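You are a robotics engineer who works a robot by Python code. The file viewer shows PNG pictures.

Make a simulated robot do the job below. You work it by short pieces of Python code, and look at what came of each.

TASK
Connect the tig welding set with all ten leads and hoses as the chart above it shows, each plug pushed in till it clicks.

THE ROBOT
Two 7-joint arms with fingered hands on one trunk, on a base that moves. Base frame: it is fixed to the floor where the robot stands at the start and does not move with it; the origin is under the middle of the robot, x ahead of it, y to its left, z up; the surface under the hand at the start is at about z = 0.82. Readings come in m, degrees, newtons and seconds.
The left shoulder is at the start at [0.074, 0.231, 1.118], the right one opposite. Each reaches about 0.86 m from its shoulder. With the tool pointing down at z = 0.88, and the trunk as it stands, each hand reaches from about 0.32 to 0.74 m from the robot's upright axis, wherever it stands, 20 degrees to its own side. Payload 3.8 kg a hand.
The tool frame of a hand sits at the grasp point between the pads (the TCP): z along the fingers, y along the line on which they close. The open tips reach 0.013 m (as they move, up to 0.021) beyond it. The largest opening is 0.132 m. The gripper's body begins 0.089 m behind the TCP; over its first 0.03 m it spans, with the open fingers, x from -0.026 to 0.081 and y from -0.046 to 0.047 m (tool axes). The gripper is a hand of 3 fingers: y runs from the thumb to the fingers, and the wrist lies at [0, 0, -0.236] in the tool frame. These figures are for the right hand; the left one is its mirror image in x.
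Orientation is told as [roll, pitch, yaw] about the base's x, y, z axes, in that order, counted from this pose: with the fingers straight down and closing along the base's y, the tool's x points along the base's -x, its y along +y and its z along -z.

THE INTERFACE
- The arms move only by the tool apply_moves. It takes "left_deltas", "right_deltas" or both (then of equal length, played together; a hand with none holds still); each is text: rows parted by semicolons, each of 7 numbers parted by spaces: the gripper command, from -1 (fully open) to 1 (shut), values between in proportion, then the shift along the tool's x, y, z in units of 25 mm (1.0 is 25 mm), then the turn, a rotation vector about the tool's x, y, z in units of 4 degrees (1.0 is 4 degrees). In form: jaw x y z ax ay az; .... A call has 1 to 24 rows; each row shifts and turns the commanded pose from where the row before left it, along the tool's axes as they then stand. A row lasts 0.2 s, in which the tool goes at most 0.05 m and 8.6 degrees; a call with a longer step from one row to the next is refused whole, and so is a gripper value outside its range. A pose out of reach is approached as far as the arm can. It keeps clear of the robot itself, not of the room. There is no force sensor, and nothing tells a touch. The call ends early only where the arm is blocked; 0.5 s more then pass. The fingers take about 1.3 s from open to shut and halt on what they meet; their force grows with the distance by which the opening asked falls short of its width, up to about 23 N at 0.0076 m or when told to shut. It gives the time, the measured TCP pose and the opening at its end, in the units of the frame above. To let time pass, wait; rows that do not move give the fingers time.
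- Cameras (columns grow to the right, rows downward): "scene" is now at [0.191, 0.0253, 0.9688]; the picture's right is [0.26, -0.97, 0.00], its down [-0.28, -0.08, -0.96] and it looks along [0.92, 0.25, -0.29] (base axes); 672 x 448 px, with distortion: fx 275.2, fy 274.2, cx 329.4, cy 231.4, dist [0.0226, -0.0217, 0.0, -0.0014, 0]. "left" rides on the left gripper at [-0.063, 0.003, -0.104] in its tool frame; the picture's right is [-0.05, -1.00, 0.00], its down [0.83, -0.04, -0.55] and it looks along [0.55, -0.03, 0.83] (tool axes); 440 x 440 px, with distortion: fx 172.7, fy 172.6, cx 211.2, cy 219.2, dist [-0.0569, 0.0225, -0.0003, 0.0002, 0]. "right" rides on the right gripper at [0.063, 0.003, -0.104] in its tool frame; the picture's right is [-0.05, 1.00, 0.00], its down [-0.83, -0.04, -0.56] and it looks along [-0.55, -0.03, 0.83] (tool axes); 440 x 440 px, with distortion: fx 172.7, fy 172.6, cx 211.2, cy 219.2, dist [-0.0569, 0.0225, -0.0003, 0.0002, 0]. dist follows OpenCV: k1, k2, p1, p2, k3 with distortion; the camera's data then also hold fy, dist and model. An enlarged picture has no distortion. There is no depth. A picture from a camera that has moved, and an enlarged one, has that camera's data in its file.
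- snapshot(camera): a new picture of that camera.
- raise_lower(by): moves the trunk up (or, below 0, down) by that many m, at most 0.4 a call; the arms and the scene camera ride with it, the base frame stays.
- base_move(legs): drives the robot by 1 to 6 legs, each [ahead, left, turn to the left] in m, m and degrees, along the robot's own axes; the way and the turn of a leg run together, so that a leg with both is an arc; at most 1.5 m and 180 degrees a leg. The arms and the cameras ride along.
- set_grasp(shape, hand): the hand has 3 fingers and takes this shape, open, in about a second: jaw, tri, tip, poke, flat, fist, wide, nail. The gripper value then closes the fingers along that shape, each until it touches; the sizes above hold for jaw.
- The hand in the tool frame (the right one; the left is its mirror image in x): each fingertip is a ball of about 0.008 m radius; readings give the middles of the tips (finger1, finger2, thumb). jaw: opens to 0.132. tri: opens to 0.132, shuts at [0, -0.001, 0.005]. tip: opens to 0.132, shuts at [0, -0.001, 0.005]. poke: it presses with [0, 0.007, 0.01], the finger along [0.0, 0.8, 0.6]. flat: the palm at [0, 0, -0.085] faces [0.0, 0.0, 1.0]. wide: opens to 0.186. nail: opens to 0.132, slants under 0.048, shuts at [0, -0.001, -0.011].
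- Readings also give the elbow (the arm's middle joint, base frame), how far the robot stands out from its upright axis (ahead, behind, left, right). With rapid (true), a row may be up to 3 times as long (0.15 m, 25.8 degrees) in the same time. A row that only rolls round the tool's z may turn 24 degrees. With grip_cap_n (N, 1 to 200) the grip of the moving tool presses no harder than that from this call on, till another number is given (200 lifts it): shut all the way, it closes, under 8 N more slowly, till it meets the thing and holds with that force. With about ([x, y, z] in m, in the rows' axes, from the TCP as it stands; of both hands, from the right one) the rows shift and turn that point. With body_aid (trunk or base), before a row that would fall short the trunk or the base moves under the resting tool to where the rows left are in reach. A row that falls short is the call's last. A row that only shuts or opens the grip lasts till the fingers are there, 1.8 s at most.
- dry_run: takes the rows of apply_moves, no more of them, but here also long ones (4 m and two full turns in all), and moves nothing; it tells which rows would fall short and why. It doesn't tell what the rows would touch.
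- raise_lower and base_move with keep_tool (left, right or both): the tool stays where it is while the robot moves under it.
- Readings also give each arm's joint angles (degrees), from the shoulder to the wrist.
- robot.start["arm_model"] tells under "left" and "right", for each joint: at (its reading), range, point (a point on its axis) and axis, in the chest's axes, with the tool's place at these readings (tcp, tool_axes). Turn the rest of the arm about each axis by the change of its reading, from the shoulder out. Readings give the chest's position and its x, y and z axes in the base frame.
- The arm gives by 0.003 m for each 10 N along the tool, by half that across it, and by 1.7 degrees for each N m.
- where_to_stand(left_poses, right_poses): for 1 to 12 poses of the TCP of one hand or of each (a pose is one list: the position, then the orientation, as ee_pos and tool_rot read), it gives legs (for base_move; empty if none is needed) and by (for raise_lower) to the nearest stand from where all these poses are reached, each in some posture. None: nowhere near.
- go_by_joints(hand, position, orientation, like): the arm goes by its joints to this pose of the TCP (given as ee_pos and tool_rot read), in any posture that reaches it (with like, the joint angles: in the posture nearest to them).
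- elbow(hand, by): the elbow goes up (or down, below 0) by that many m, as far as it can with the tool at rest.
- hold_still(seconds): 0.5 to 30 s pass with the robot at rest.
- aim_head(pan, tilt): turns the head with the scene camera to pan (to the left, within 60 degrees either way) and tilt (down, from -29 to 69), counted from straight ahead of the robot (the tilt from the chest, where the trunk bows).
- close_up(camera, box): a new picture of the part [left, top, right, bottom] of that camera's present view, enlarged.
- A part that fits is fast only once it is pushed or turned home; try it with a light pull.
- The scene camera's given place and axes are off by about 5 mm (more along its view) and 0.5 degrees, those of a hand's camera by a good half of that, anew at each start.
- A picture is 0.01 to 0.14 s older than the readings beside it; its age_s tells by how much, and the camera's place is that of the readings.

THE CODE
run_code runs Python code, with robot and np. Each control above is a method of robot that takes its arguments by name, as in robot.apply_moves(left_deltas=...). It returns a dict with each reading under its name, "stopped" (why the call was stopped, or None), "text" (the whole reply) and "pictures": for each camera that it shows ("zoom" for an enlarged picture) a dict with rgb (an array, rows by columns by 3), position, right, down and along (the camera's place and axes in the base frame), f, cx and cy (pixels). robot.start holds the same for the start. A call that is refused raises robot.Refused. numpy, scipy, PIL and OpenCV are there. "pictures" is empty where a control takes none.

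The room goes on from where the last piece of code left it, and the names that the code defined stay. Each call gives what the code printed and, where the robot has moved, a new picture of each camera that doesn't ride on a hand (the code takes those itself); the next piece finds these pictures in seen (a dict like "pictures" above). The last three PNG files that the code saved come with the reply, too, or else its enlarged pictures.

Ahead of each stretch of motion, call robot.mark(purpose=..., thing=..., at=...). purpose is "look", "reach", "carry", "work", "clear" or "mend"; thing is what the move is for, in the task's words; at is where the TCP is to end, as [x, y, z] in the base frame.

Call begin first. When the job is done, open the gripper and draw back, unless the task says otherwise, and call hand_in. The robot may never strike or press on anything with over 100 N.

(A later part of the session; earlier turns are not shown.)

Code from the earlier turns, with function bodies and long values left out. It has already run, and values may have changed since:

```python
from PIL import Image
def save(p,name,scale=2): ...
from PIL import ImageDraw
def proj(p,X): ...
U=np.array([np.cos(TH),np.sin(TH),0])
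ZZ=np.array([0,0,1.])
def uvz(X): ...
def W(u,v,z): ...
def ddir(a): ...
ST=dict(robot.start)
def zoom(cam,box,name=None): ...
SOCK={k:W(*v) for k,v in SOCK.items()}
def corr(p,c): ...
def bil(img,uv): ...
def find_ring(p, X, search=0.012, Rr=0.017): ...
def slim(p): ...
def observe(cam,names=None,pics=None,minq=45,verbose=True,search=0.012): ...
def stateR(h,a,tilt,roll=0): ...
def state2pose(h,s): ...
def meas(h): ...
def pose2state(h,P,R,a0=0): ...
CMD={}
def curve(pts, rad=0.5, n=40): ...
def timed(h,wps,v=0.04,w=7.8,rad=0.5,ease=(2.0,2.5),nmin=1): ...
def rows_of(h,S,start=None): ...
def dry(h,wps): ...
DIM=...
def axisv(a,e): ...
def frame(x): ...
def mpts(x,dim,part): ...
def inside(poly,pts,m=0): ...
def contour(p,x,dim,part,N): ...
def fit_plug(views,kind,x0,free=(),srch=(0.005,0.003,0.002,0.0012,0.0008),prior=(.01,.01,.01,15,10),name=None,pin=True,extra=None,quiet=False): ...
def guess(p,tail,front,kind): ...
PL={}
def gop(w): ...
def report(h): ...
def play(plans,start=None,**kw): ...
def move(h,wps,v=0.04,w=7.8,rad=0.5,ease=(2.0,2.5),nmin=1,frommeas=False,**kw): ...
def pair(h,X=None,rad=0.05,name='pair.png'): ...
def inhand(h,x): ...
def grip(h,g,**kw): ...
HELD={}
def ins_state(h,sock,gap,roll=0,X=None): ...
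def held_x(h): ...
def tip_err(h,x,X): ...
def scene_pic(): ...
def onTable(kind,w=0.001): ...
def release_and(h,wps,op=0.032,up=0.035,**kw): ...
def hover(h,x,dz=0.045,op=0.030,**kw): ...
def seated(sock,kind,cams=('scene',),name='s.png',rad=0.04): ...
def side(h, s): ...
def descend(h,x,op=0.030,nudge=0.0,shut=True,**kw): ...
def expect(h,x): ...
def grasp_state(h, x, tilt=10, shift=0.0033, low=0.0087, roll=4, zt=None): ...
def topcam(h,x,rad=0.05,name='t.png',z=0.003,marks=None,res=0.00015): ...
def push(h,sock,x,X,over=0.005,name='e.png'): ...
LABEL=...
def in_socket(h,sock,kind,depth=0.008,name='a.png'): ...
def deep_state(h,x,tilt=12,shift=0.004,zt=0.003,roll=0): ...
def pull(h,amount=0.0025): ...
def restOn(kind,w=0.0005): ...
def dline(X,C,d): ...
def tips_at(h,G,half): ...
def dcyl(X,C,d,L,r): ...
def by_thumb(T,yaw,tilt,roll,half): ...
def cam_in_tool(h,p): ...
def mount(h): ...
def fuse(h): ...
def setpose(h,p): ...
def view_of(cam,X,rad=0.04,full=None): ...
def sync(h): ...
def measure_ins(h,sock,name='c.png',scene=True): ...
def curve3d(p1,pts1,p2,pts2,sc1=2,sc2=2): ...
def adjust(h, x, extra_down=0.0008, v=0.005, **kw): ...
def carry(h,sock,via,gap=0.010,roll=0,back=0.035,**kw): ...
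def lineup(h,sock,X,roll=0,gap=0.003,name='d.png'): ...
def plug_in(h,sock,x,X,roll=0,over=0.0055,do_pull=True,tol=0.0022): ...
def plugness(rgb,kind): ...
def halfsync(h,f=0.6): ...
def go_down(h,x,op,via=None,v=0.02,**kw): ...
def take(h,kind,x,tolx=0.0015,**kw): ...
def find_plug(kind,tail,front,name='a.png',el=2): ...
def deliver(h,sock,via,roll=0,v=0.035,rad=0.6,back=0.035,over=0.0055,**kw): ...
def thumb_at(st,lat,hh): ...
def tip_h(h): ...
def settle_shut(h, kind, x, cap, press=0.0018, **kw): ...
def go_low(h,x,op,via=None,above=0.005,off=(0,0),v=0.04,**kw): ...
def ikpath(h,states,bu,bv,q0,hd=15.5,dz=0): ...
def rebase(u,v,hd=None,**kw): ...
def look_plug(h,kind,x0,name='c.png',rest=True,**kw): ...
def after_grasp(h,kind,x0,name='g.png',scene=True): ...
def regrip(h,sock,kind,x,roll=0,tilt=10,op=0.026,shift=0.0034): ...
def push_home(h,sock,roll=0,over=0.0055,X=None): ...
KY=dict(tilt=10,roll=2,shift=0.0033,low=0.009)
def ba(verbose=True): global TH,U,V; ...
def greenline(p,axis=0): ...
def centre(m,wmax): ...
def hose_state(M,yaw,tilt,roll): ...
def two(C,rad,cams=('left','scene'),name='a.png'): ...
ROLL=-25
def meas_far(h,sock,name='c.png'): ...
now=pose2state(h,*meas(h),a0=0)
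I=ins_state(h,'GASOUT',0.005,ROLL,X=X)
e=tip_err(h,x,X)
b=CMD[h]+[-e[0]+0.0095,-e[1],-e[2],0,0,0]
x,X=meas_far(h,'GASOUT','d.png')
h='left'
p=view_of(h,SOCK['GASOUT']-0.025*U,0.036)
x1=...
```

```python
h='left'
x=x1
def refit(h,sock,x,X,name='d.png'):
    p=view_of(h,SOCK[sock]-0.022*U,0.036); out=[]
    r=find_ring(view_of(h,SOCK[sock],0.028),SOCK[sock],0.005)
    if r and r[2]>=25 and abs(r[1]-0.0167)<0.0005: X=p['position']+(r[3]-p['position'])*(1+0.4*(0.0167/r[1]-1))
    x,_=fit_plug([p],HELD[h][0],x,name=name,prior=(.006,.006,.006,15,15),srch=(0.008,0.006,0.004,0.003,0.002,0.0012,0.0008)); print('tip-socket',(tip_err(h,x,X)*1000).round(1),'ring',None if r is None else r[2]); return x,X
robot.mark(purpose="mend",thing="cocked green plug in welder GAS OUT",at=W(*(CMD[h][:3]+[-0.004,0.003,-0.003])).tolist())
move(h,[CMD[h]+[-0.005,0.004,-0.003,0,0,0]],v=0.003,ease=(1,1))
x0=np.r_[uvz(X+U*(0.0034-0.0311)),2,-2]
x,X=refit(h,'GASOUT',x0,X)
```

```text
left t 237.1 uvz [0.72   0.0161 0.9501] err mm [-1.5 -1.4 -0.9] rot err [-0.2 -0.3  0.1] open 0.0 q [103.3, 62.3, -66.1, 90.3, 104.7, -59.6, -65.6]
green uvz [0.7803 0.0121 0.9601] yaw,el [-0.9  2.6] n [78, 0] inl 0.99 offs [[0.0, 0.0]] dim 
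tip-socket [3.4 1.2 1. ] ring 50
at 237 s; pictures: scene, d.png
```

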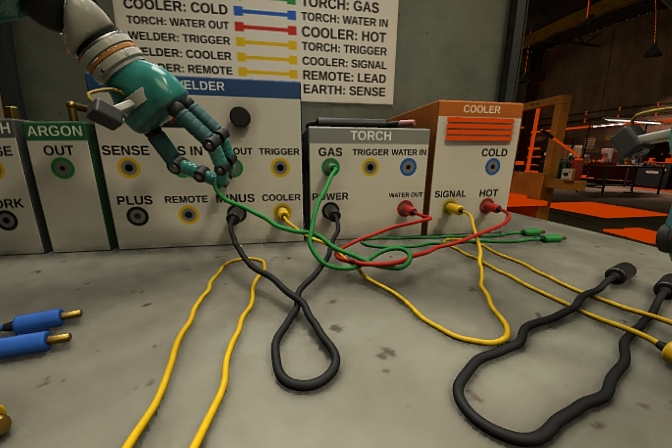

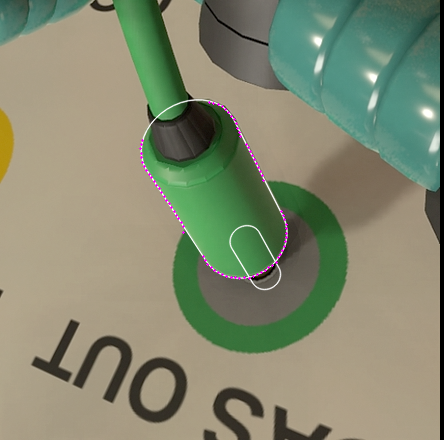

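```python
h='left'
b=CMD[h]+[0.0065,-0.0005,0.0012,0,0,0]
robot.mark(purpose="work",thing="green plug into welder GAS OUT",at=W(*b[:3]).tolist())
move(h,[b],v=0.002,ease=(1,1))
x0=np.r_[uvz(X+U*(0.008-0.0311)),0,0]
x,X=refit(h,'GASOUT',x0,X)
```

```text
left t 238.6 uvz [0.7258 0.0161 0.9515] err mm [-2.2 -0.9 -0.7] rot err [-0.1 -0.2  0.2] open 0.0 q [103.5, 61.5, -65.9, 88.7, 104.9, -60.2, -66.3]
green uvz [0.7811 0.0134 0.9646] yaw,el [-3.8 -6.3] n [75, 0] inl 0.99 offs [[-0.0, 0.0]] dim 
tip-socket [3.9 0.9 0.7] ring 50
at 239 s; pictures: scene, d.png
```

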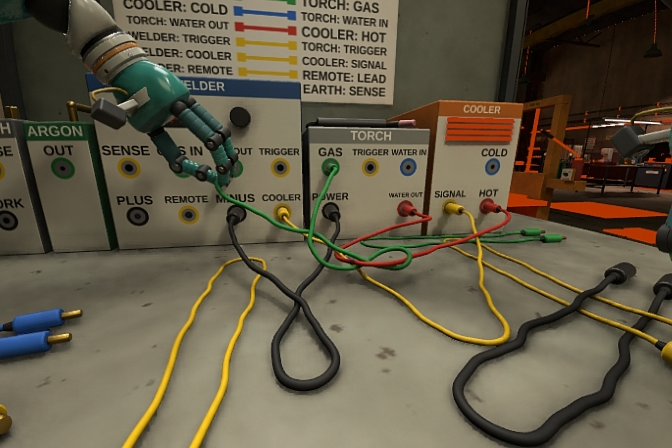

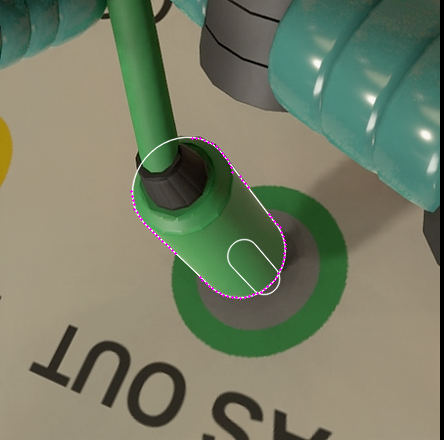

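```python
h='left'
a=CMD[h]+[-0.0045,0,-0.0006,0,0,0]; b=a+[0.019,0,0,0,0,0]; g=gop(0.0045)
robot.mark(purpose="mend",thing="green hose, pinch nearer its plug",at=W(*b[:3]).tolist())
play({h:np.array([np.r_[a,1.0],np.r_[a,1.0],np.r_[a,g],np.r_[a,g]])})
print(ST['left_fingertips'])
x0=np.r_[uvz(X+U*(0.004-0.0311)),0,0]
x,X=refit(h,'GASOUT',x0,X)
two(SOCK['GASOUT']-0.06*U,0.06)
```

```text
left t 240.2 uvz [0.7222 0.0147 0.9518] err mm [-1.3 -2.3  0.2] rot err [-0.2 -0.3  0.1] open 0.0049 q [103.3, 61.9, -65.8, 89.6, 104.6, -59.9, -65.7]
[[-0.0116, 0.0125, 0.0047], [0.0117, 0.0094, 0.0057], [-0.0004, -0.0122, 0.004]]
green uvz [0.7811 0.0132 0.9613] yaw,el [-3.3  1. ] n [76, 0] inl 0.99 offs [[0.0, 0.0]] dim 
tip-socket [4.4 1.1 1.1] ring 50
at 240 s; pictures: scene, d.png, a.png
```

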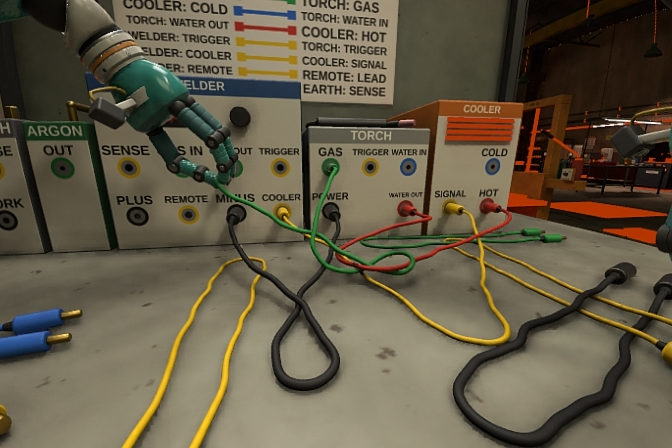

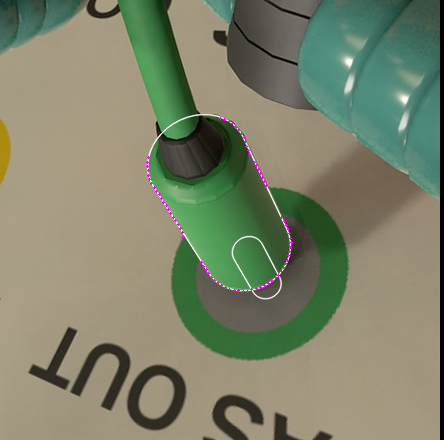

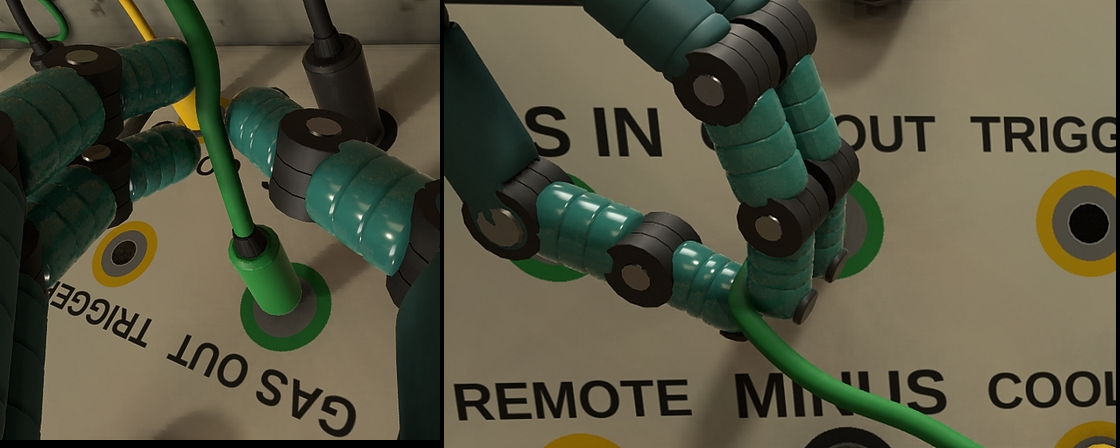

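```python
h='left'
move(h,[list(b+[0,-0.001,0,0,0,0])+[g]],v=0.004,ease=(1,1))
print(ST['left_fingertips'])
x,X=refit(h,'GASOUT',x0,X)
two(SOCK['GASOUT']-0.05*U,0.05)
```

```text
left t 241.7 uvz [0.7422 0.0154 0.9503] err mm [-0.3 -0.6 -1.3] rot err [-0.2 -0.3  0.2] open 0.0045 q [103.6, 59.2, -65.3, 83.8, 105.3, -61.4, -69.1]
[[-0.0126, 0.0096, 0.0058], [0.0117, 0.0094, 0.0057], [0.0002, -0.0111, 0.0045]]
green uvz [0.7819 0.0143 0.9608] yaw,el [-5.7  1.2] n [79, 0] inl 0.97 offs [[0.0, 0.0]] dim 
tip-socket [4.9 0.8 1. ] ring 48
at 242 s; pictures: scene, d.png, a.png
```

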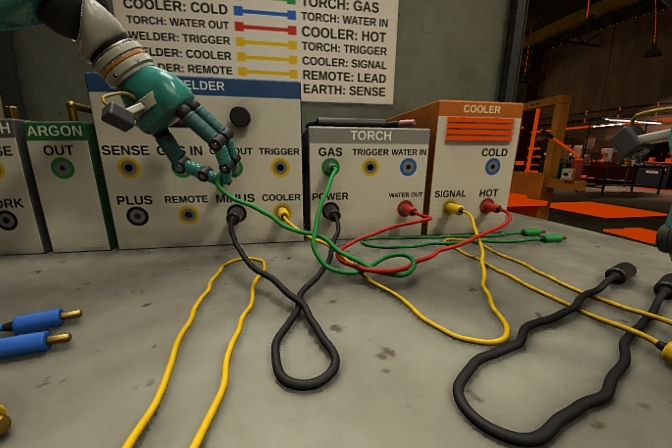

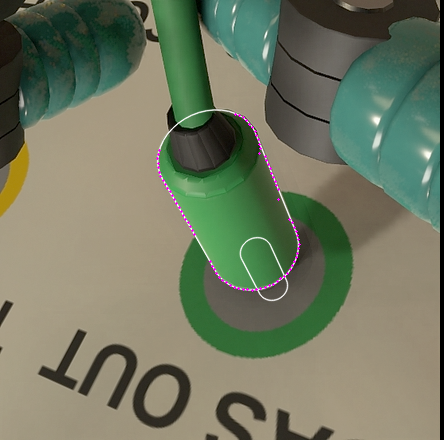

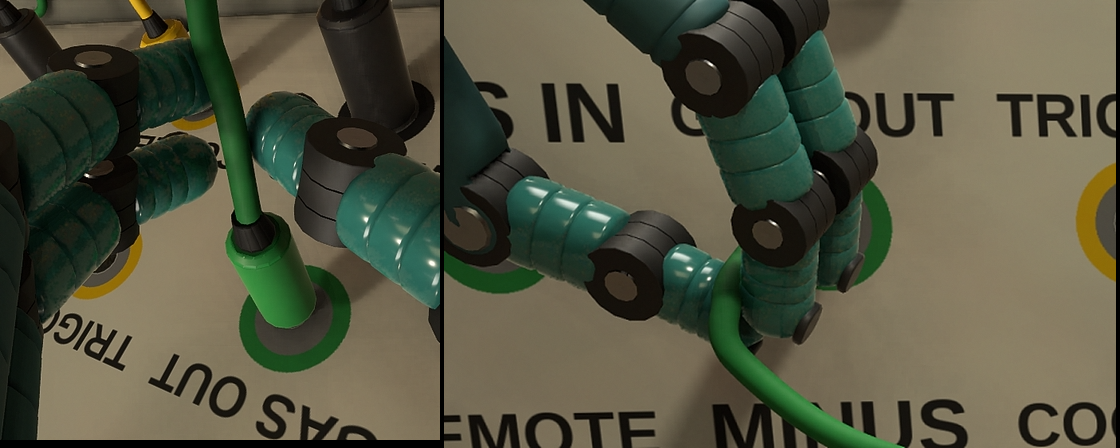

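```python
h='left'
a=CMD[h]+[0.002,-0.004,0.001,0,0,0]; b=a+[0.0055,0,0,0,0,0]
robot.mark(purpose="work",thing="green plug into welder GAS OUT",at=W(*b[:3]).tolist())
play({h:np.array([np.r_[a,g],np.r_[a,1.0]])},grip_cap_n=14)
x,X=refit(h,'GASOUT',x,X,'c.png')
if abs(x[3])<5 and abs(x[4])<5:
    move(h,[b],v=0.002,ease=(1,1))
    x,X=refit(h,'GASOUT',x+[0.003,0,0,0,0],X)
two(SOCK['GASOUT']-0.05*U,0.05)
```

```text
left t 242.7 uvz [0.743  0.011  0.9514] err mm [-1.5 -1.  -1.2] rot err [-0.2 -0.3  0.1] open 0.0001 q [103.9, 58.5, -65.4, 83.3, 105.0, -61.4, -68.8]
green uvz [0.7834 0.0113 0.9606] yaw,el [-3.2  0.6] n [71, 0] inl 0.96 offs [[-0.0, 0.0]] dim 
tip-socket [ 6.7 -0.8 -0.2] ring 49
left t 243.8 uvz [0.7486 0.0105 0.9518] err mm [-1.4 -1.5 -0.8] rot err [-0.2 -0.   0.1] open 0.0001 q [104.0, 57.7, -65.2, 81.6, 105.3, -62.0, -69.8]
green uvz [0.784  0.0112 0.9621] yaw,el [ 0.3 -1.9] n [70, 0] inl 0.93 offs [[-0.0, -0.0]] dim 
tip-socket [7.3 1.  0.8] ring 46
at 244 s; pictures: scene, c.png, d.png, a.png
```

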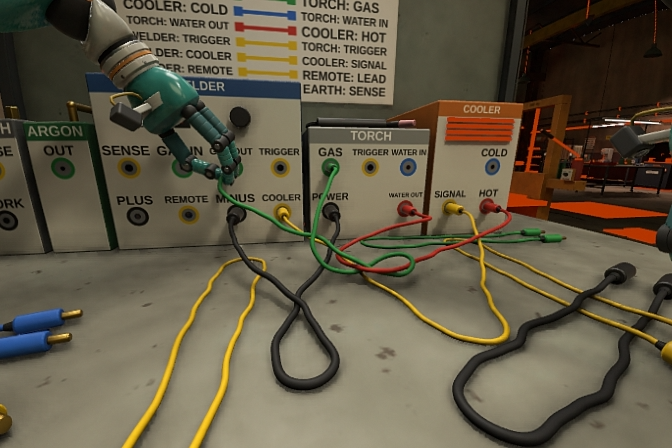

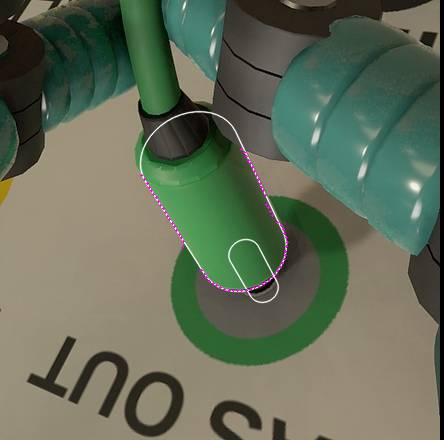

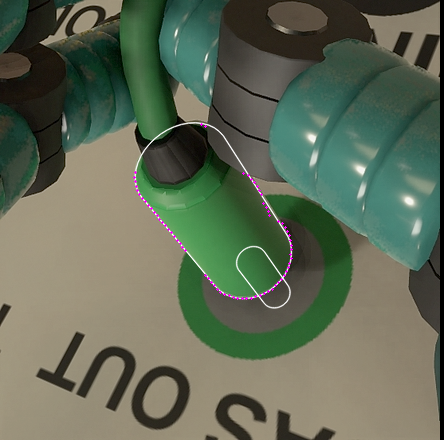

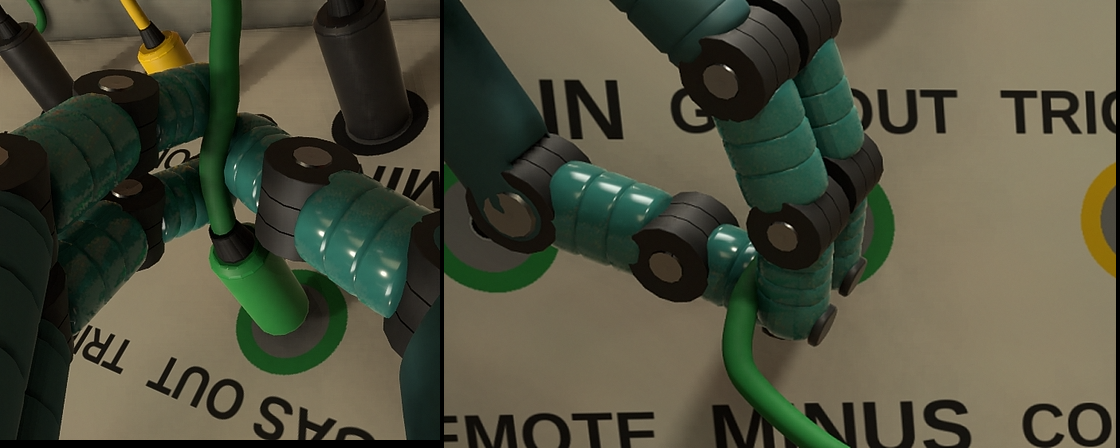

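```python
h='left'; ROLL=-50
xs=np.r_[uvz(X+U*(0.007-0.0311)),0,0]
D=deep_state(h,xs,tilt=10,shift=0.0034,zt=0.003,roll=ROLL); print(D)
now=pose2state(h,*meas(h),a0=0); off=(CMD[h]-now)*0.5; g=gop(0.028)
robot.mark(purpose="reach",thing="body of the green plug in welder GAS OUT",at=W(*D[:3]).tolist())
c=CMD[h]+[-0.002,0,0,0,0,0]
S=timed(h,[list(c)+[g]],v=0.004,ease=(1,1))
play({h:np.r_[[np.r_[CMD[h]+[-0.001,0,0,0,0,0],g]]]})
move(h,[list(D+off+[-0.03,0,-0.001,0,0,0])+[g]],v=0.008,w=6,ease=(1,1.5))
x=in_socket(h,'GASOUT','green',0.007)
```

```text
[  0.7798   0.0126   0.9622   0.      10.     -50.    ]
left t 244.7 uvz [0.7506 0.011  0.9508] err mm [ 1.6 -1.  -1.8] rot err [-0.2 -0.3  0.2] open 0.0296 q [103.9, 57.7, -66.2, 81.5, 105.7, -61.1, -70.1]
left t 246.9 uvz [0.751  0.0132 0.962 ] err mm [0.2 0.1 0.3] rot err [-0.  -0.3  0.3] open 0.028 q [95.8, 59.1, -59.0, 78.4, 119.5, -56.5, -54.7]
green uvz [0.7852 0.0102 0.9599] yaw,el [3.  3.9] n [83, 22] inl 0.96 offs [[0.0, 0.0], [0.3, 0.4]] dim 
front face - socket mm [-6.4  1.5  0.2]
at 247 s; pictures: scene, a.png
```

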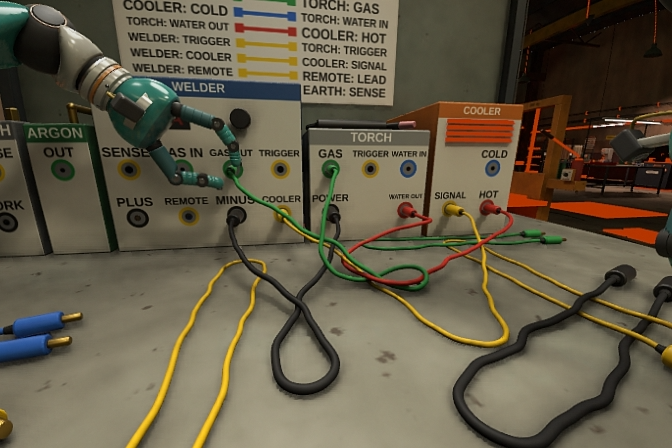

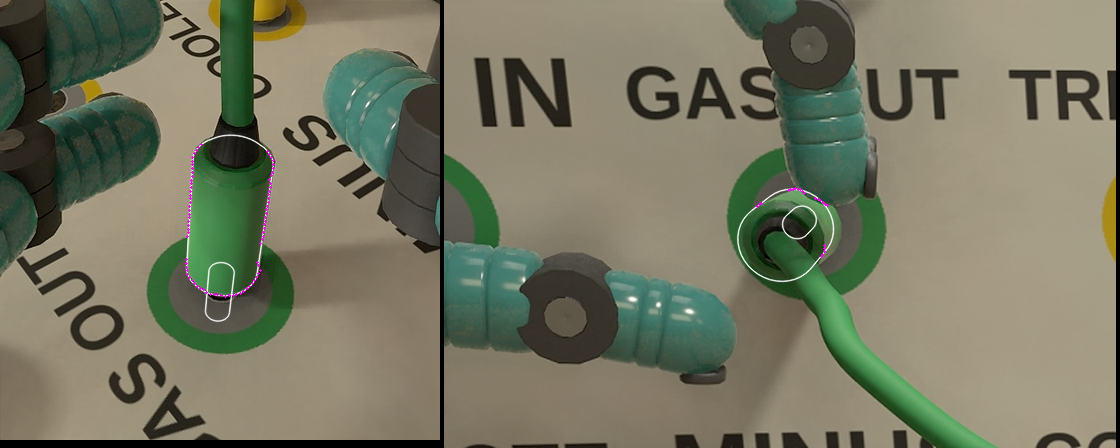

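```python
p=view_of('scene',W(0.78,0.01,1.01),0.075); 
I_=Image.fromarray(p['rgb']); Dd=ImageDraw.Draw(I_)
for uu,col in ((0.755,(255,255,0)),(0.788,(255,0,255))):
    pts=proj(p,np.array([W(uu,-0.0096+0.015*np.cos(a),1.0406+0.015*np.sin(a)) for a in np.linspace(0,6.3,40)])); Dd.line([tuple(q) for q in pts],fill=col)
I_=I_.resize((I_.width*2,I_.height*2),Image.LANCZOS); I_.save('a.png')
print(np.linalg.norm(proj(p,W(0.755,0,1.02))-proj(p,W(0.755,0.01,1.02)))*2,'px per cm')
```

```text
62.518989623381025 px per cm
at 247 s; pictures: a.png
```

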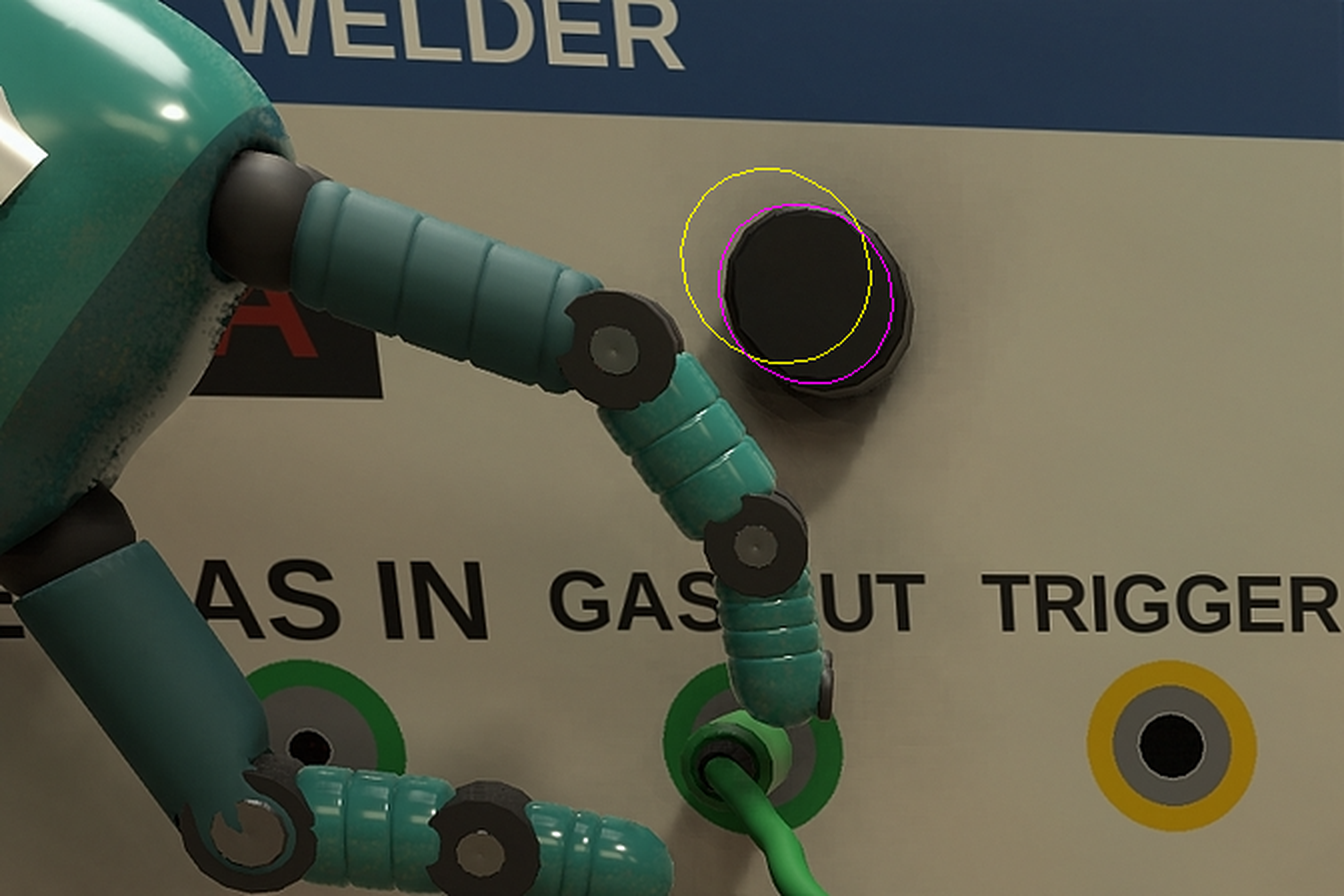

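```python
h='left'; ROLL=-56
xs=np.r_[x[0],0.0115,0.9605,0,0]
D=deep_state(h,xs,tilt=10,shift=0.0034,zt=0.003,roll=ROLL); now=pose2state(h,*meas(h),a0=0); T=CMD[h]+(D-now); T[0]+=0.0008; g=gop(0.024)
dry(h,[T,T+[0.014,0,0,0,0,0]])
S=timed(h,[list(T+[-0.02,0,0,0,0,0])+[g],list(T)+[g]],v=0.005,w=4,ease=(1,1.5))
play({h:np.r_[S,S[-1:],[np.r_[T,1.0]]]},grip_cap_n=200)
x=after_grasp(h,'green',xs)
p=view_of('scene',W(0.78,0.01,1.01),0.075); save(p,'a.png',1.5)
```

```text
every row is in reach
left fingertips at the last pose, as now bent (base frame): [[0.756, 0.213, 0.976], [0.778, 0.223, 0.978], [0.759, 0.243, 0.94]]
left t 250.0 uvz [0.7815 0.0129 0.9619] err mm [-0.5 -0.6 -0.4] rot err [ 0.1 -0.1  0. ] open 0.0118 q [95.1, 54.4, -56.6, 67.0, 126.1, -58.9, -64.2]
[[-0.0113, 0.0127, 0.0045], [0.012, 0.0123, 0.004], [0.0006, -0.0142, 0.0043]]
green uvz [0.7854 0.0115 0.9606] yaw,el [-2.9 -0.6] n [63, 0, 10, 0] inl 0.81 offs [[-0.0, -0.0], [-0.2, -0.2]] dim 
in hand [3.7 0.3 2.9] [0.977 0.02  0.214]
at 250 s; pictures: scene, g.png, a.png
```

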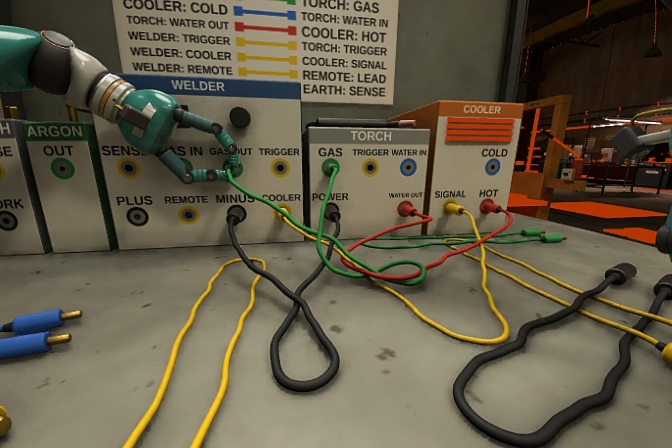

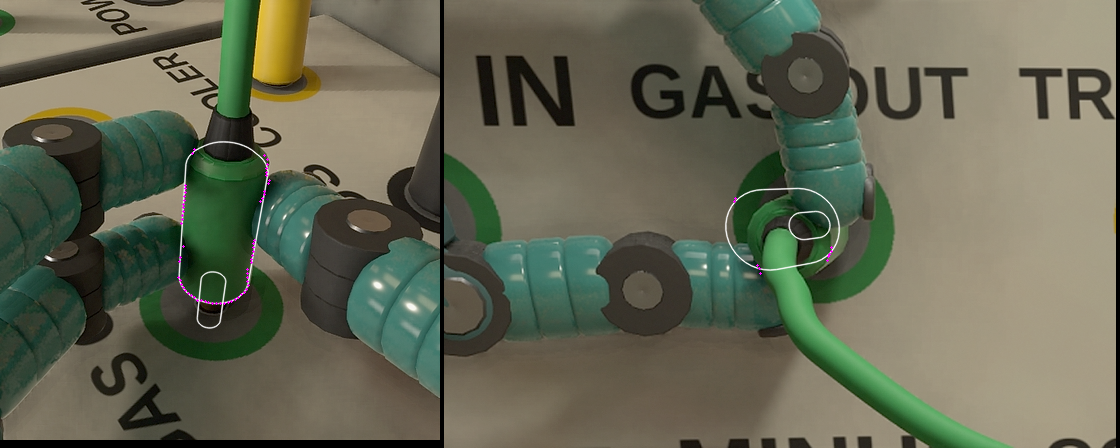

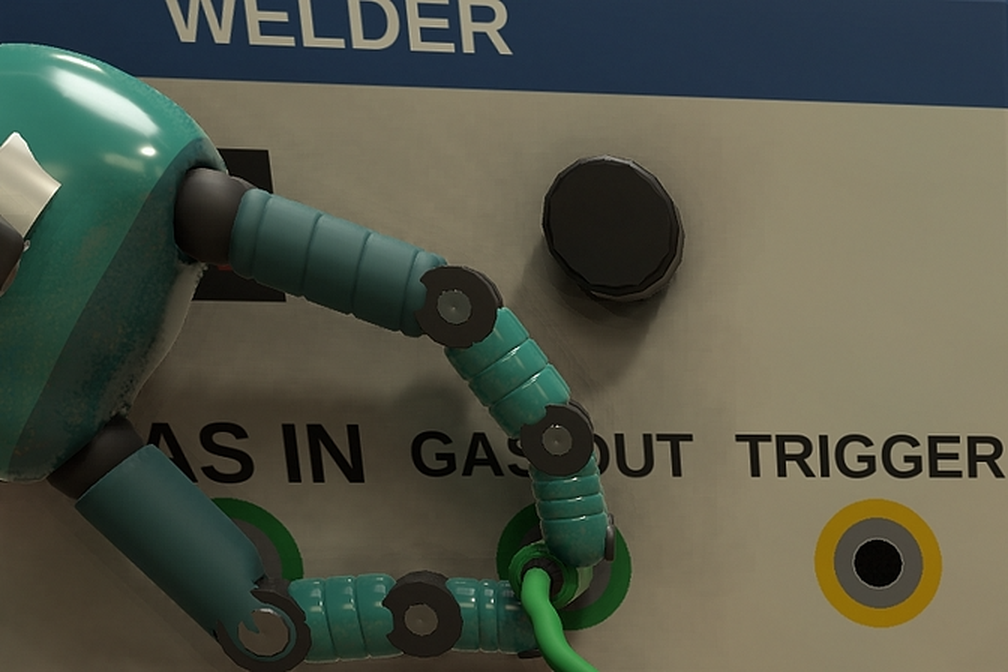

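```python
h='left'
def push_straight(h,sock,over=0.0055):
    kind=HELD[h][0]; Lb,rb,Lp,rp=DIM[kind]; gap=SOCK[sock]@U-held_x(h)[0]-Lb/2; B=CMD[h]+[gap+over,0,0,0,0,0]
    robot.mark(purpose="work",thing="%s plug into %s"%(kind,LABEL[sock]),at=W(*B[:3]).tolist())
    move(h,[B],v=0.003,ease=(1,1)); print(ST[h+'_fingertips'])
    x,X=measure_ins(h,sock,name='e.png'); e=tip_err(h,x,X)
    if e[0]<Lp-0.0016: print('NOT HOME'); return x,X,False
    pull(h,0.003); x,X=measure_ins(h,sock,name='f.png'); return x,X,True
x,X,ok=push_straight(h,'GASOUT')
```

```text
left t 251.3 uvz [0.7871 0.0126 0.9624] err mm [-6.5 -0.9  0.1] rot err [ 0.2  0.3 -0.5] open 0.0119 q [96.0, 52.2, -56.3, 62.4, 126.4, -61.4, -66.1]
[[-0.0113, 0.0127, 0.0045], [0.012, 0.0123, 0.004], [0.0006, -0.0142, 0.0043]]
green uvz [0.7911 0.0106 0.9604] yaw,el [0.4 0.7] n [61, 0, 21, 0] inl 0.79 offs [[-0.0, 0.0], [0.4, 0.6]] dim 
ring None vs model [0. 0. 0.] | tip-socket mm [14.   1.3 -0. ] in hand [3.3 0.1 3.3] [0.989 0.006 0.145]
left t 252.2 uvz [0.7876 0.0134 0.9617] err mm [ 3.3 -0.1 -0.6] rot err [ 0.2 -0.1  0.2] open 0.0118 q [95.3, 53.4, -56.0, 64.9, 125.8, -59.8, -64.9]
hand came back mm -0.3
green uvz [0.792  0.0111 0.9603] yaw,el [1.7 2.3] n [69, 0, 14, 0] inl 0.83 offs [[-0.0, 0.0], [-0.4, 0.7]] dim 
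ring None vs model [0. 0. 0.] | tip-socket mm [14.9  2.5  0.8] in hand [3.5 0.2 3.3] [0.992 0.017 0.123]
at 252 s; pictures: scene, e.png, f.png
```

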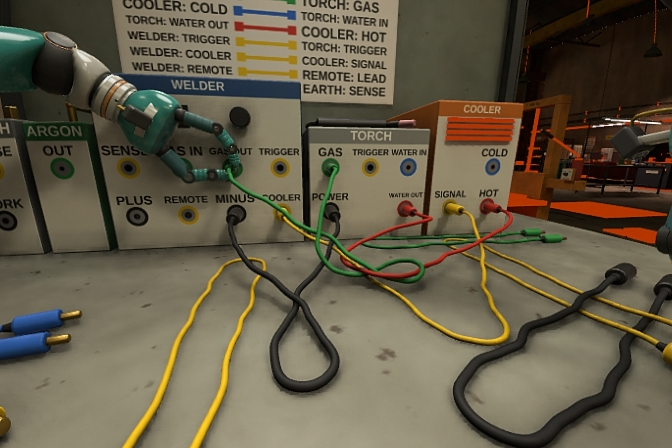

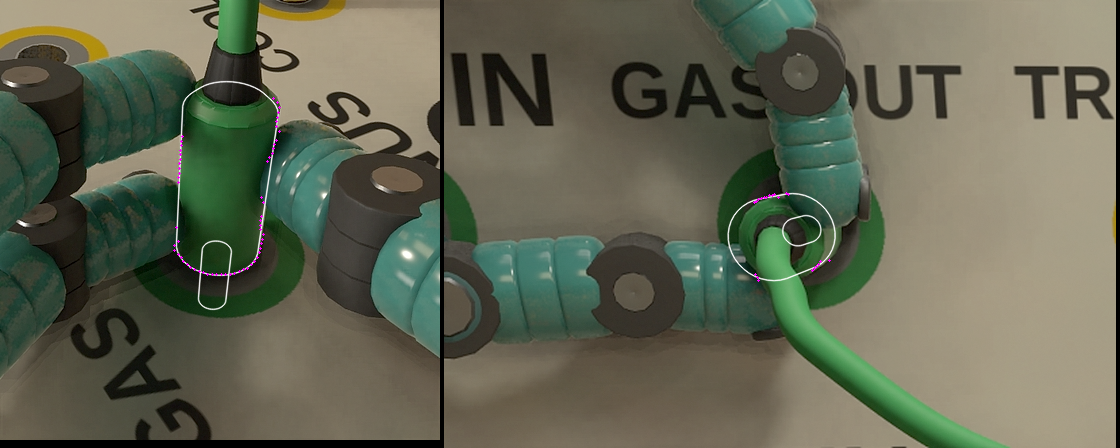

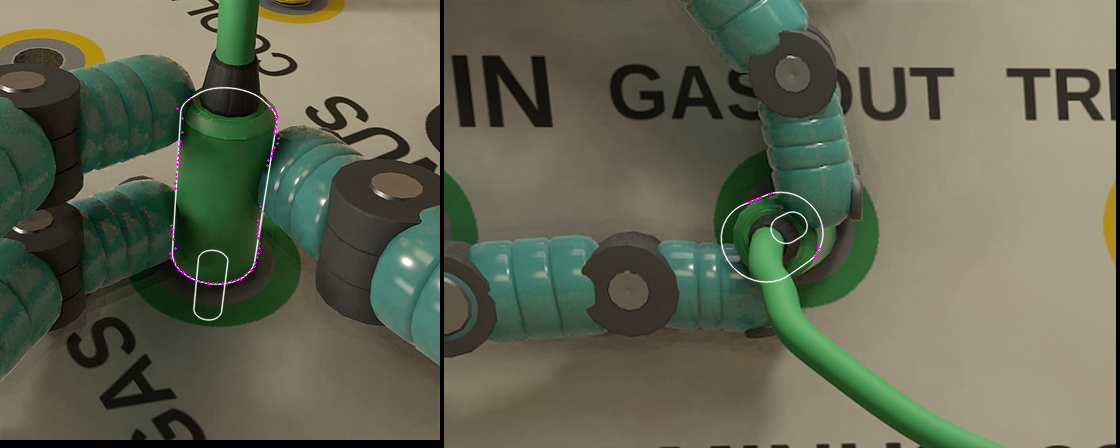

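```python
h='left'
xb=np.array([0.375,0.012,0.8301,-180,0]); KYL=dict(KY)
Hh=hover(h,xb,dz=0.05,op=0.028,**KYL); print(Hh)
wps=[[0.70,0.055,0.995,-15,10,-42],[0.56,0.07,0.98,-90,10,-12],[0.42,0.025,0.92,-165,10,-2],Hh[:6]]
ikpath(h,wps+[grasp_state(h,xb,**KYL)],0.114,-0.059,[95.3, 53.4, -56.0, 64.9, 125.8, -59.8, -64.9],hd=16.4)
dry(h,wps+[grasp_state(h,xb,**KYL)])
print(ST.keys()); print(ST.get('robot_extent'), ST.get('chest_pos'))
```

```text
[np.float64(0.3791682408883347), np.float64(0.011828153525355755), np.float64(0.8859578117265968), np.float64(-180.0), np.float64(10.0), np.float64(-2.0), 0.5757575757575757]
[  0.7     0.055   0.995 -15.     10.    -42.   ] [ 93.  61. -44.  81. 115. -80. -60.] 0.0 0.0
[  0.56   0.07   0.98 -90.    10.   -12.  ] [ 118.   68.  -74.  104.  120.  -90. -115.] 0.0 0.0
[   0.42     0.025    0.92  -165.      10.      -2.   ] [ 112.   58.  -69.  132.  110.  -88. -155.] 0.0 0.0
[   0.379    0.012    0.886 -180.      10.      -2.   ] [ 112.   50.  -74.  137.  105.  -85. -159.] 0.0 0.0
[   0.379    0.012    0.836 -180.      10.      -2.   ] [ 111.   49.  -84.  137.   96.  -79. -159.] 0.0 0.0
every row is in reach
left fingertips at the last pose, as now bent (base frame): [[0.365, 0.132, 0.83], [0.342, 0.125, 0.834], [0.361, 0.103, 0.832]]
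dict_keys(['stopped', 'text', 'time_s', 'left_ee_pos', 'left_tool_rot', 'left_opening', 'left_shape', 'left_fingertips', 'left_joint angles', 'left_elbow', 'right_ee_pos', 'right_tool_rot', 'right_opening', 'right_shape', 'right_fingertips', 'right_joint angles', 'right_elbow', 'trunk travel left (down, up)', 'robot x, y, heading', 'stands out', 'chest position', 'chest axes', 'head pan, tilt', 'pictures', 'arm_model', "right joints allow a turn about the tool's z of", "left joints allow a turn about the tool's z of"])
None None
at 252 s; pictures: scene
```

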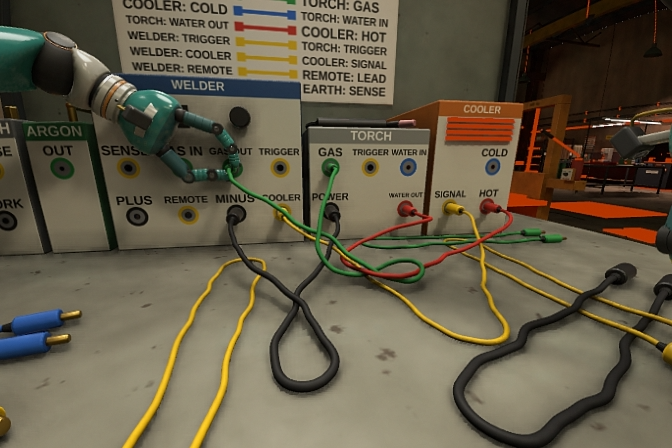

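```python
h='left'
halfsync(h)
robot.mark(purpose="reach",thing="yellow lead's plug for welder REMOTE",at=W(*grasp_state(h,xb,**KYL)[:3]).tolist())
g=gop(0.026)
release_and(h,[w+[g] for w in wps[:-1]]+[Hh],op=0.026,up=0.03,v=0.04,w=8.2,rad=0.6)
HELD.pop('left',None)
seated('GASOUT','green')
x=look_plug(h,'yellow',xb); 
x2=look_plug(h,'yellow',np.array([0.37,-0.018,0.8301,-180,0]),name='d.png')
```

```text
left t 259.3 uvz [0.3763 0.0116 0.8873] err mm [-2.9 -0.3  1.3] rot err [-0.  -0.3  0. ] open 0.0282 q [99.6, 45.9, -61.4, 136.6, 101.1, -97.4, -157.1]
GASOUT gap mm -2.0 ring 62
yellow uvz [0.378  0.0137 0.8308] yaw,el [-180.3    1.4] n [86, 23] inl 0.92 offs [[0.0, 0.0]] dim 
in tool [-11.1  -0.6  55. ] [0.99  0.006 0.144]
yellow uvz [ 0.3722 -0.0125  0.8317] yaw,el [-187.6   -4.1] n [56, 4] inl 0.92 offs [[-0.0, 0.0]] dim 
in tool [ -5.1 -26.7  54.2] [0.961 0.13  0.242]
at 259 s; pictures: scene, s.png, c.png, d.png
```

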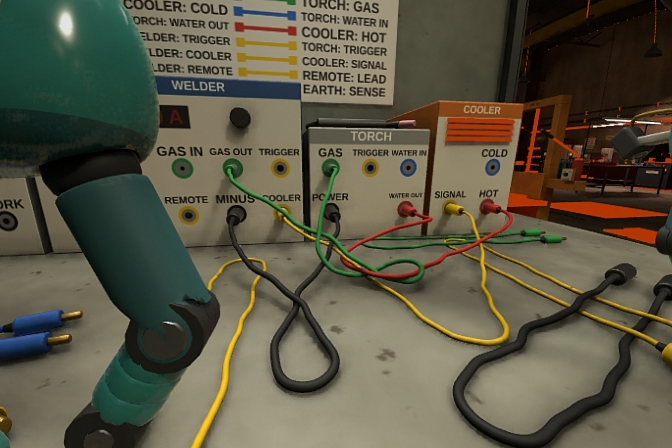

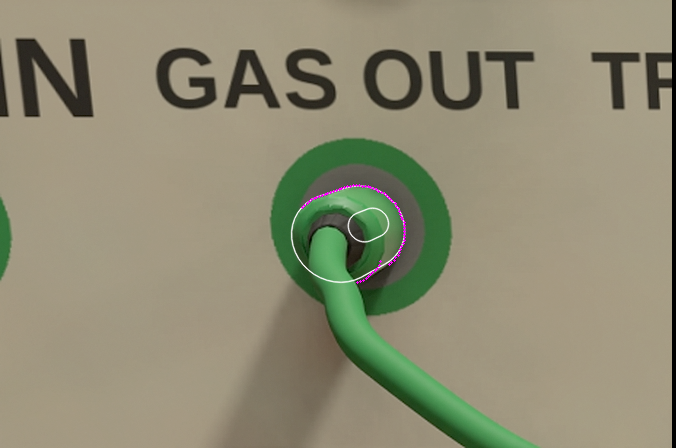

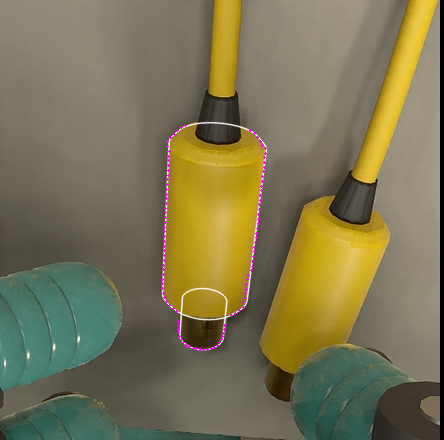

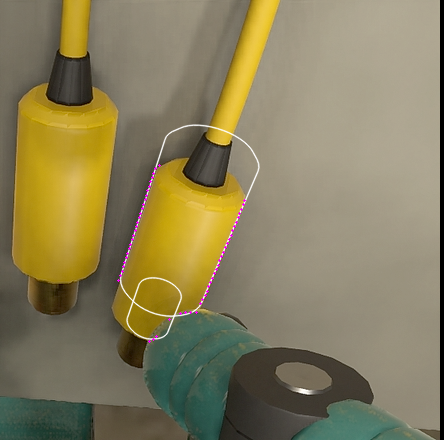

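```python
h='left'
PL['yb1']=x.copy()
x2=look_plug(h,'yellow',np.array([0.362,-0.012,0.8301,-187,0]),name='d.png'); PL['yb2']=x2
G=grasp_state(h,x,**KY); print(G)
G1=G+[0.012,0.003,0,0,0,0]
topcam(h,x,rad=0.045,marks=(G1,0.028),z=0.0095,res=0.00015)
```

```text
yellow uvz [ 0.3646 -0.0116  0.8309] yaw,el [-188.6    0.9] n [75, 15] inl 0.98 offs [[-0.0, 0.0]] dim 
in tool [  2.3 -25.8  56.3] [0.976 0.151 0.157]
[   0.3822    0.0135    0.836  -180.2528   10.       -2.    ]
at 259 s; pictures: d.png, t.png
```

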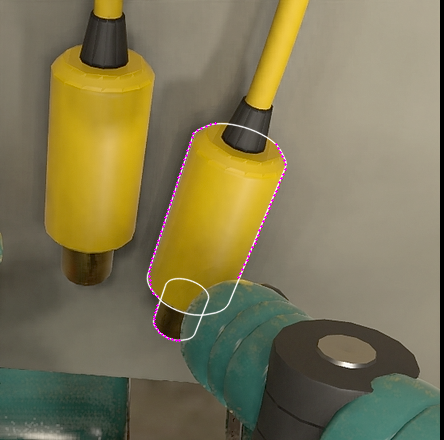

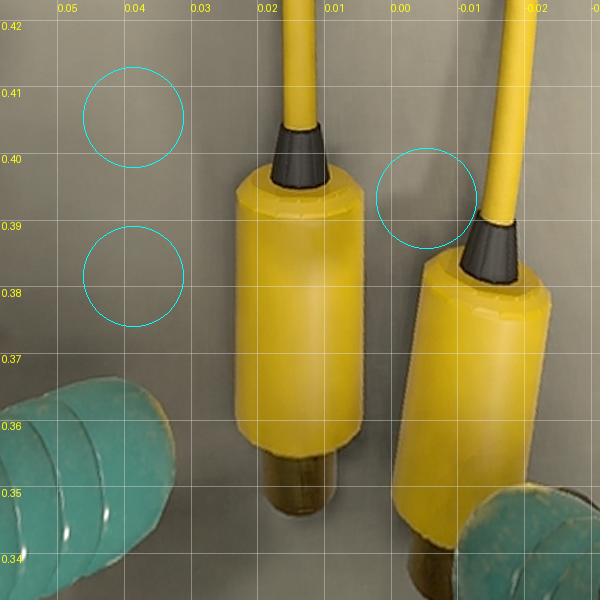

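```python
h='left'
halfsync(h)
G1=G+[0.014,0.0025,0.0005,0,0,0]
move(h,[list(G1+[0,0,0.025,0,0,0])+[gop(0.026)],list(G1)+[gop(0.026)]],v=0.018,ease=(1.5,3))
play({h:np.array([np.r_[G1+[-0.001,-0.001,0,0,0,0],gop(0.036)],np.r_[G1+[-0.003,-0.003,0,0,0,0],gop(0.046)],np.r_[G+[0.007,-0.002,0.0003,0,0,0],gop(0.05)],np.r_[G+[0.003,-0.001,0,0,0,0],gop(0.05)],np.r_[G,gop(0.046)]])})
print(tip_h(h))
x=look_plug(h,'yellow',x)
two(W(*x[:3]),0.06,cams=('left',))
```

```text
left t 261.0 uvz [0.3963 0.0144 0.8372] err mm [ 0.1 -1.6  0.7] rot err [ 0.1  0.4 -0. ] open 0.0273 q [93.5, 46.4, -66.0, 133.0, 92.4, -95.9, -164.1]
left t 262.6 uvz [0.3817 0.0134 0.8366] err mm [-0.5 -0.1  0.6] rot err [ 0.1  0.3 -0. ] open 0.0439 q [93.4, 45.3, -66.4, 134.9, 92.0, -95.8, -161.1]
[0.0104 0.0145 0.0117]
yellow uvz [0.3776 0.0136 0.8303] yaw,el [-180.3    0.6] n [84, 17] inl 0.96 offs [[0.0, 0.0]] dim 
in tool [3.6 0.3 6.5] [ 0.986 -0.001  0.168]
at 263 s; pictures: scene, c.png, a.png
```

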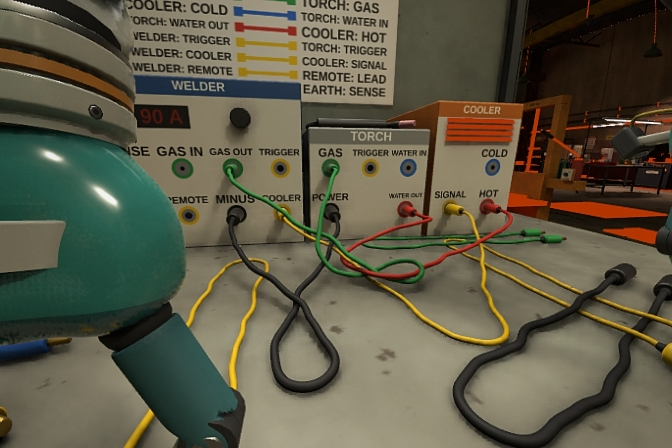

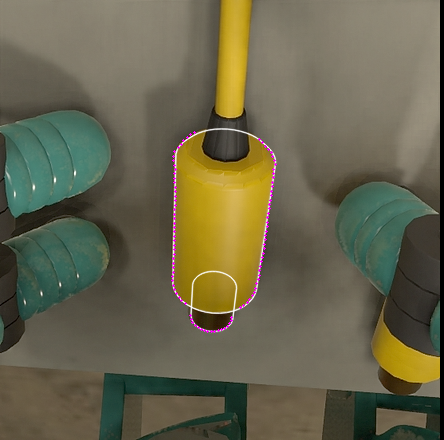

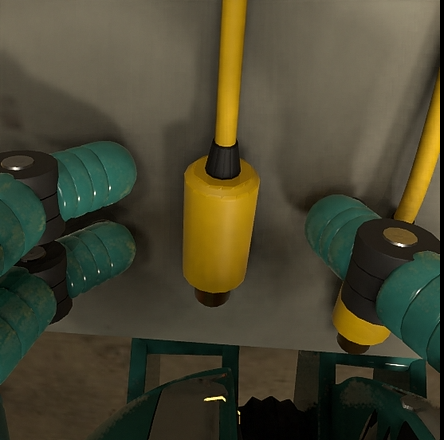

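```python
h='left'
b=CMD[h]+[0,0,-0.0018,0,0,0]
play({h:np.array([np.r_[b,gop(0.036)],np.r_[b,1.0]])},grip_cap_n=200)
x=after_grasp(h,'yellow',expect(h,x)); print(tip_h(h))
```

```text
left t 263.7 uvz [0.3818 0.0136 0.8366] err mm [-0.4  0.1  2.4] rot err [0.2 0.2 0.1] open 0.0326 q [93.5, 45.2, -66.5, 134.9, 91.9, -95.9, -161.0]
[[-0.0116, 0.0247, 0.005], [0.0122, 0.0209, 0.0048], [-0.0004, -0.0253, 0.0037]]
yellow uvz [0.3788 0.0138 0.8317] yaw,el [-180.3   -0.4] n [83, 17] inl 0.99 offs [[-0.0, 0.0]] dim 
in hand [2.7 0.3 5. ] [ 0.983 -0.     0.184]
[0.0095 0.0138 0.0109]
at 264 s; pictures: scene, g.png
```

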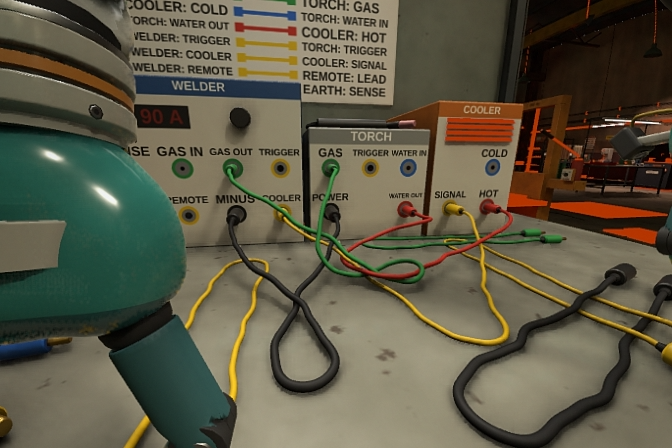

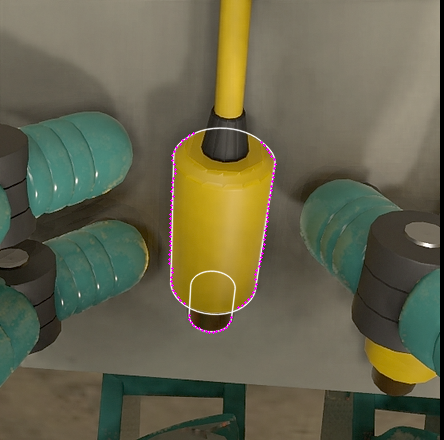

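```python
h='left'
b=CMD[h]+[0,0,0.001,0,0,0]
play({h:np.array([np.r_[b,1.0]]*3)},grip_cap_n=200)
x=after_grasp(h,'yellow',expect(h,x)); print(tip_h(h))
```

```text
left t 264.8 uvz [0.3811 0.0133 0.8362] err mm [-1.  -0.2  1. ] rot err [0.3 0.2 0. ] open 0.0184 q [93.6, 45.3, -66.4, 134.9, 92.1, -96.0, -161.0]
[[-0.0123, 0.0177, 0.0044], [0.0116, 0.0161, 0.005], [0.0006, -0.0187, 0.0038]]
yellow uvz [0.3781 0.0127 0.8326] yaw,el [-177.2   -0.9] n [82, 16] inl 0.82 offs [[0.0, 0.0]] dim 
in hand [ 2.5 -0.7  4.9] [ 0.98  -0.054  0.191]
[0.0106 0.0142 0.012 ]
at 265 s; pictures: scene, g.png
```

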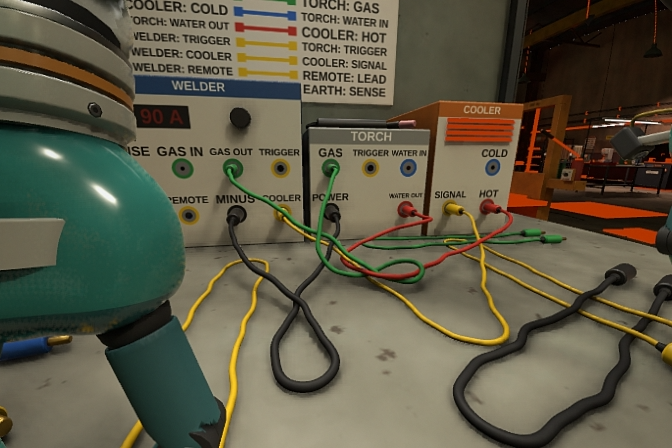

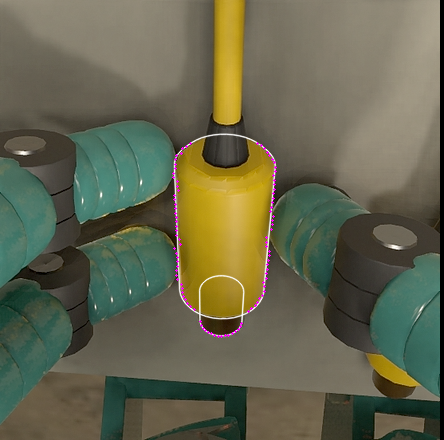

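```python
h='left'
c=CMD[h].copy()
via=[[c[0]+0.004,c[1],0.88,-178,10,-2],[0.46,-0.005,0.97,-110,10,-2],[0.58,0.02,0.965,-35,10,-3],[0.68,0.08,0.905,-4,11,-5]]
dry(h,via+[ins_state(h,'REMOTE',0,-5)])
x,X,ok=deliver(h,'REMOTE',via,roll=-5,v=0.035,w=7.5)
print(ok)
```

```text
every row is in reach
left fingertips at the last pose, as now bent (base frame): [[0.715, 0.283, 0.876], [0.737, 0.289, 0.881], [0.718, 0.32, 0.876]]
left t 271.6 uvz [0.7655 0.0894 0.8798] err mm [-0.8 -0.1 -5.1] rot err [ 0.1  0.1 -0.1] open 0.0004 q [103.1, 49.6, -67.1, 72.8, 83.8, -81.3, -47.1]
[[-0.012, 0.0016, 0.0041], [0.0122, 0.0012, 0.0041], [0.0, -0.0024, 0.0019]]
LOST
False
at 272 s; pictures: scene
```

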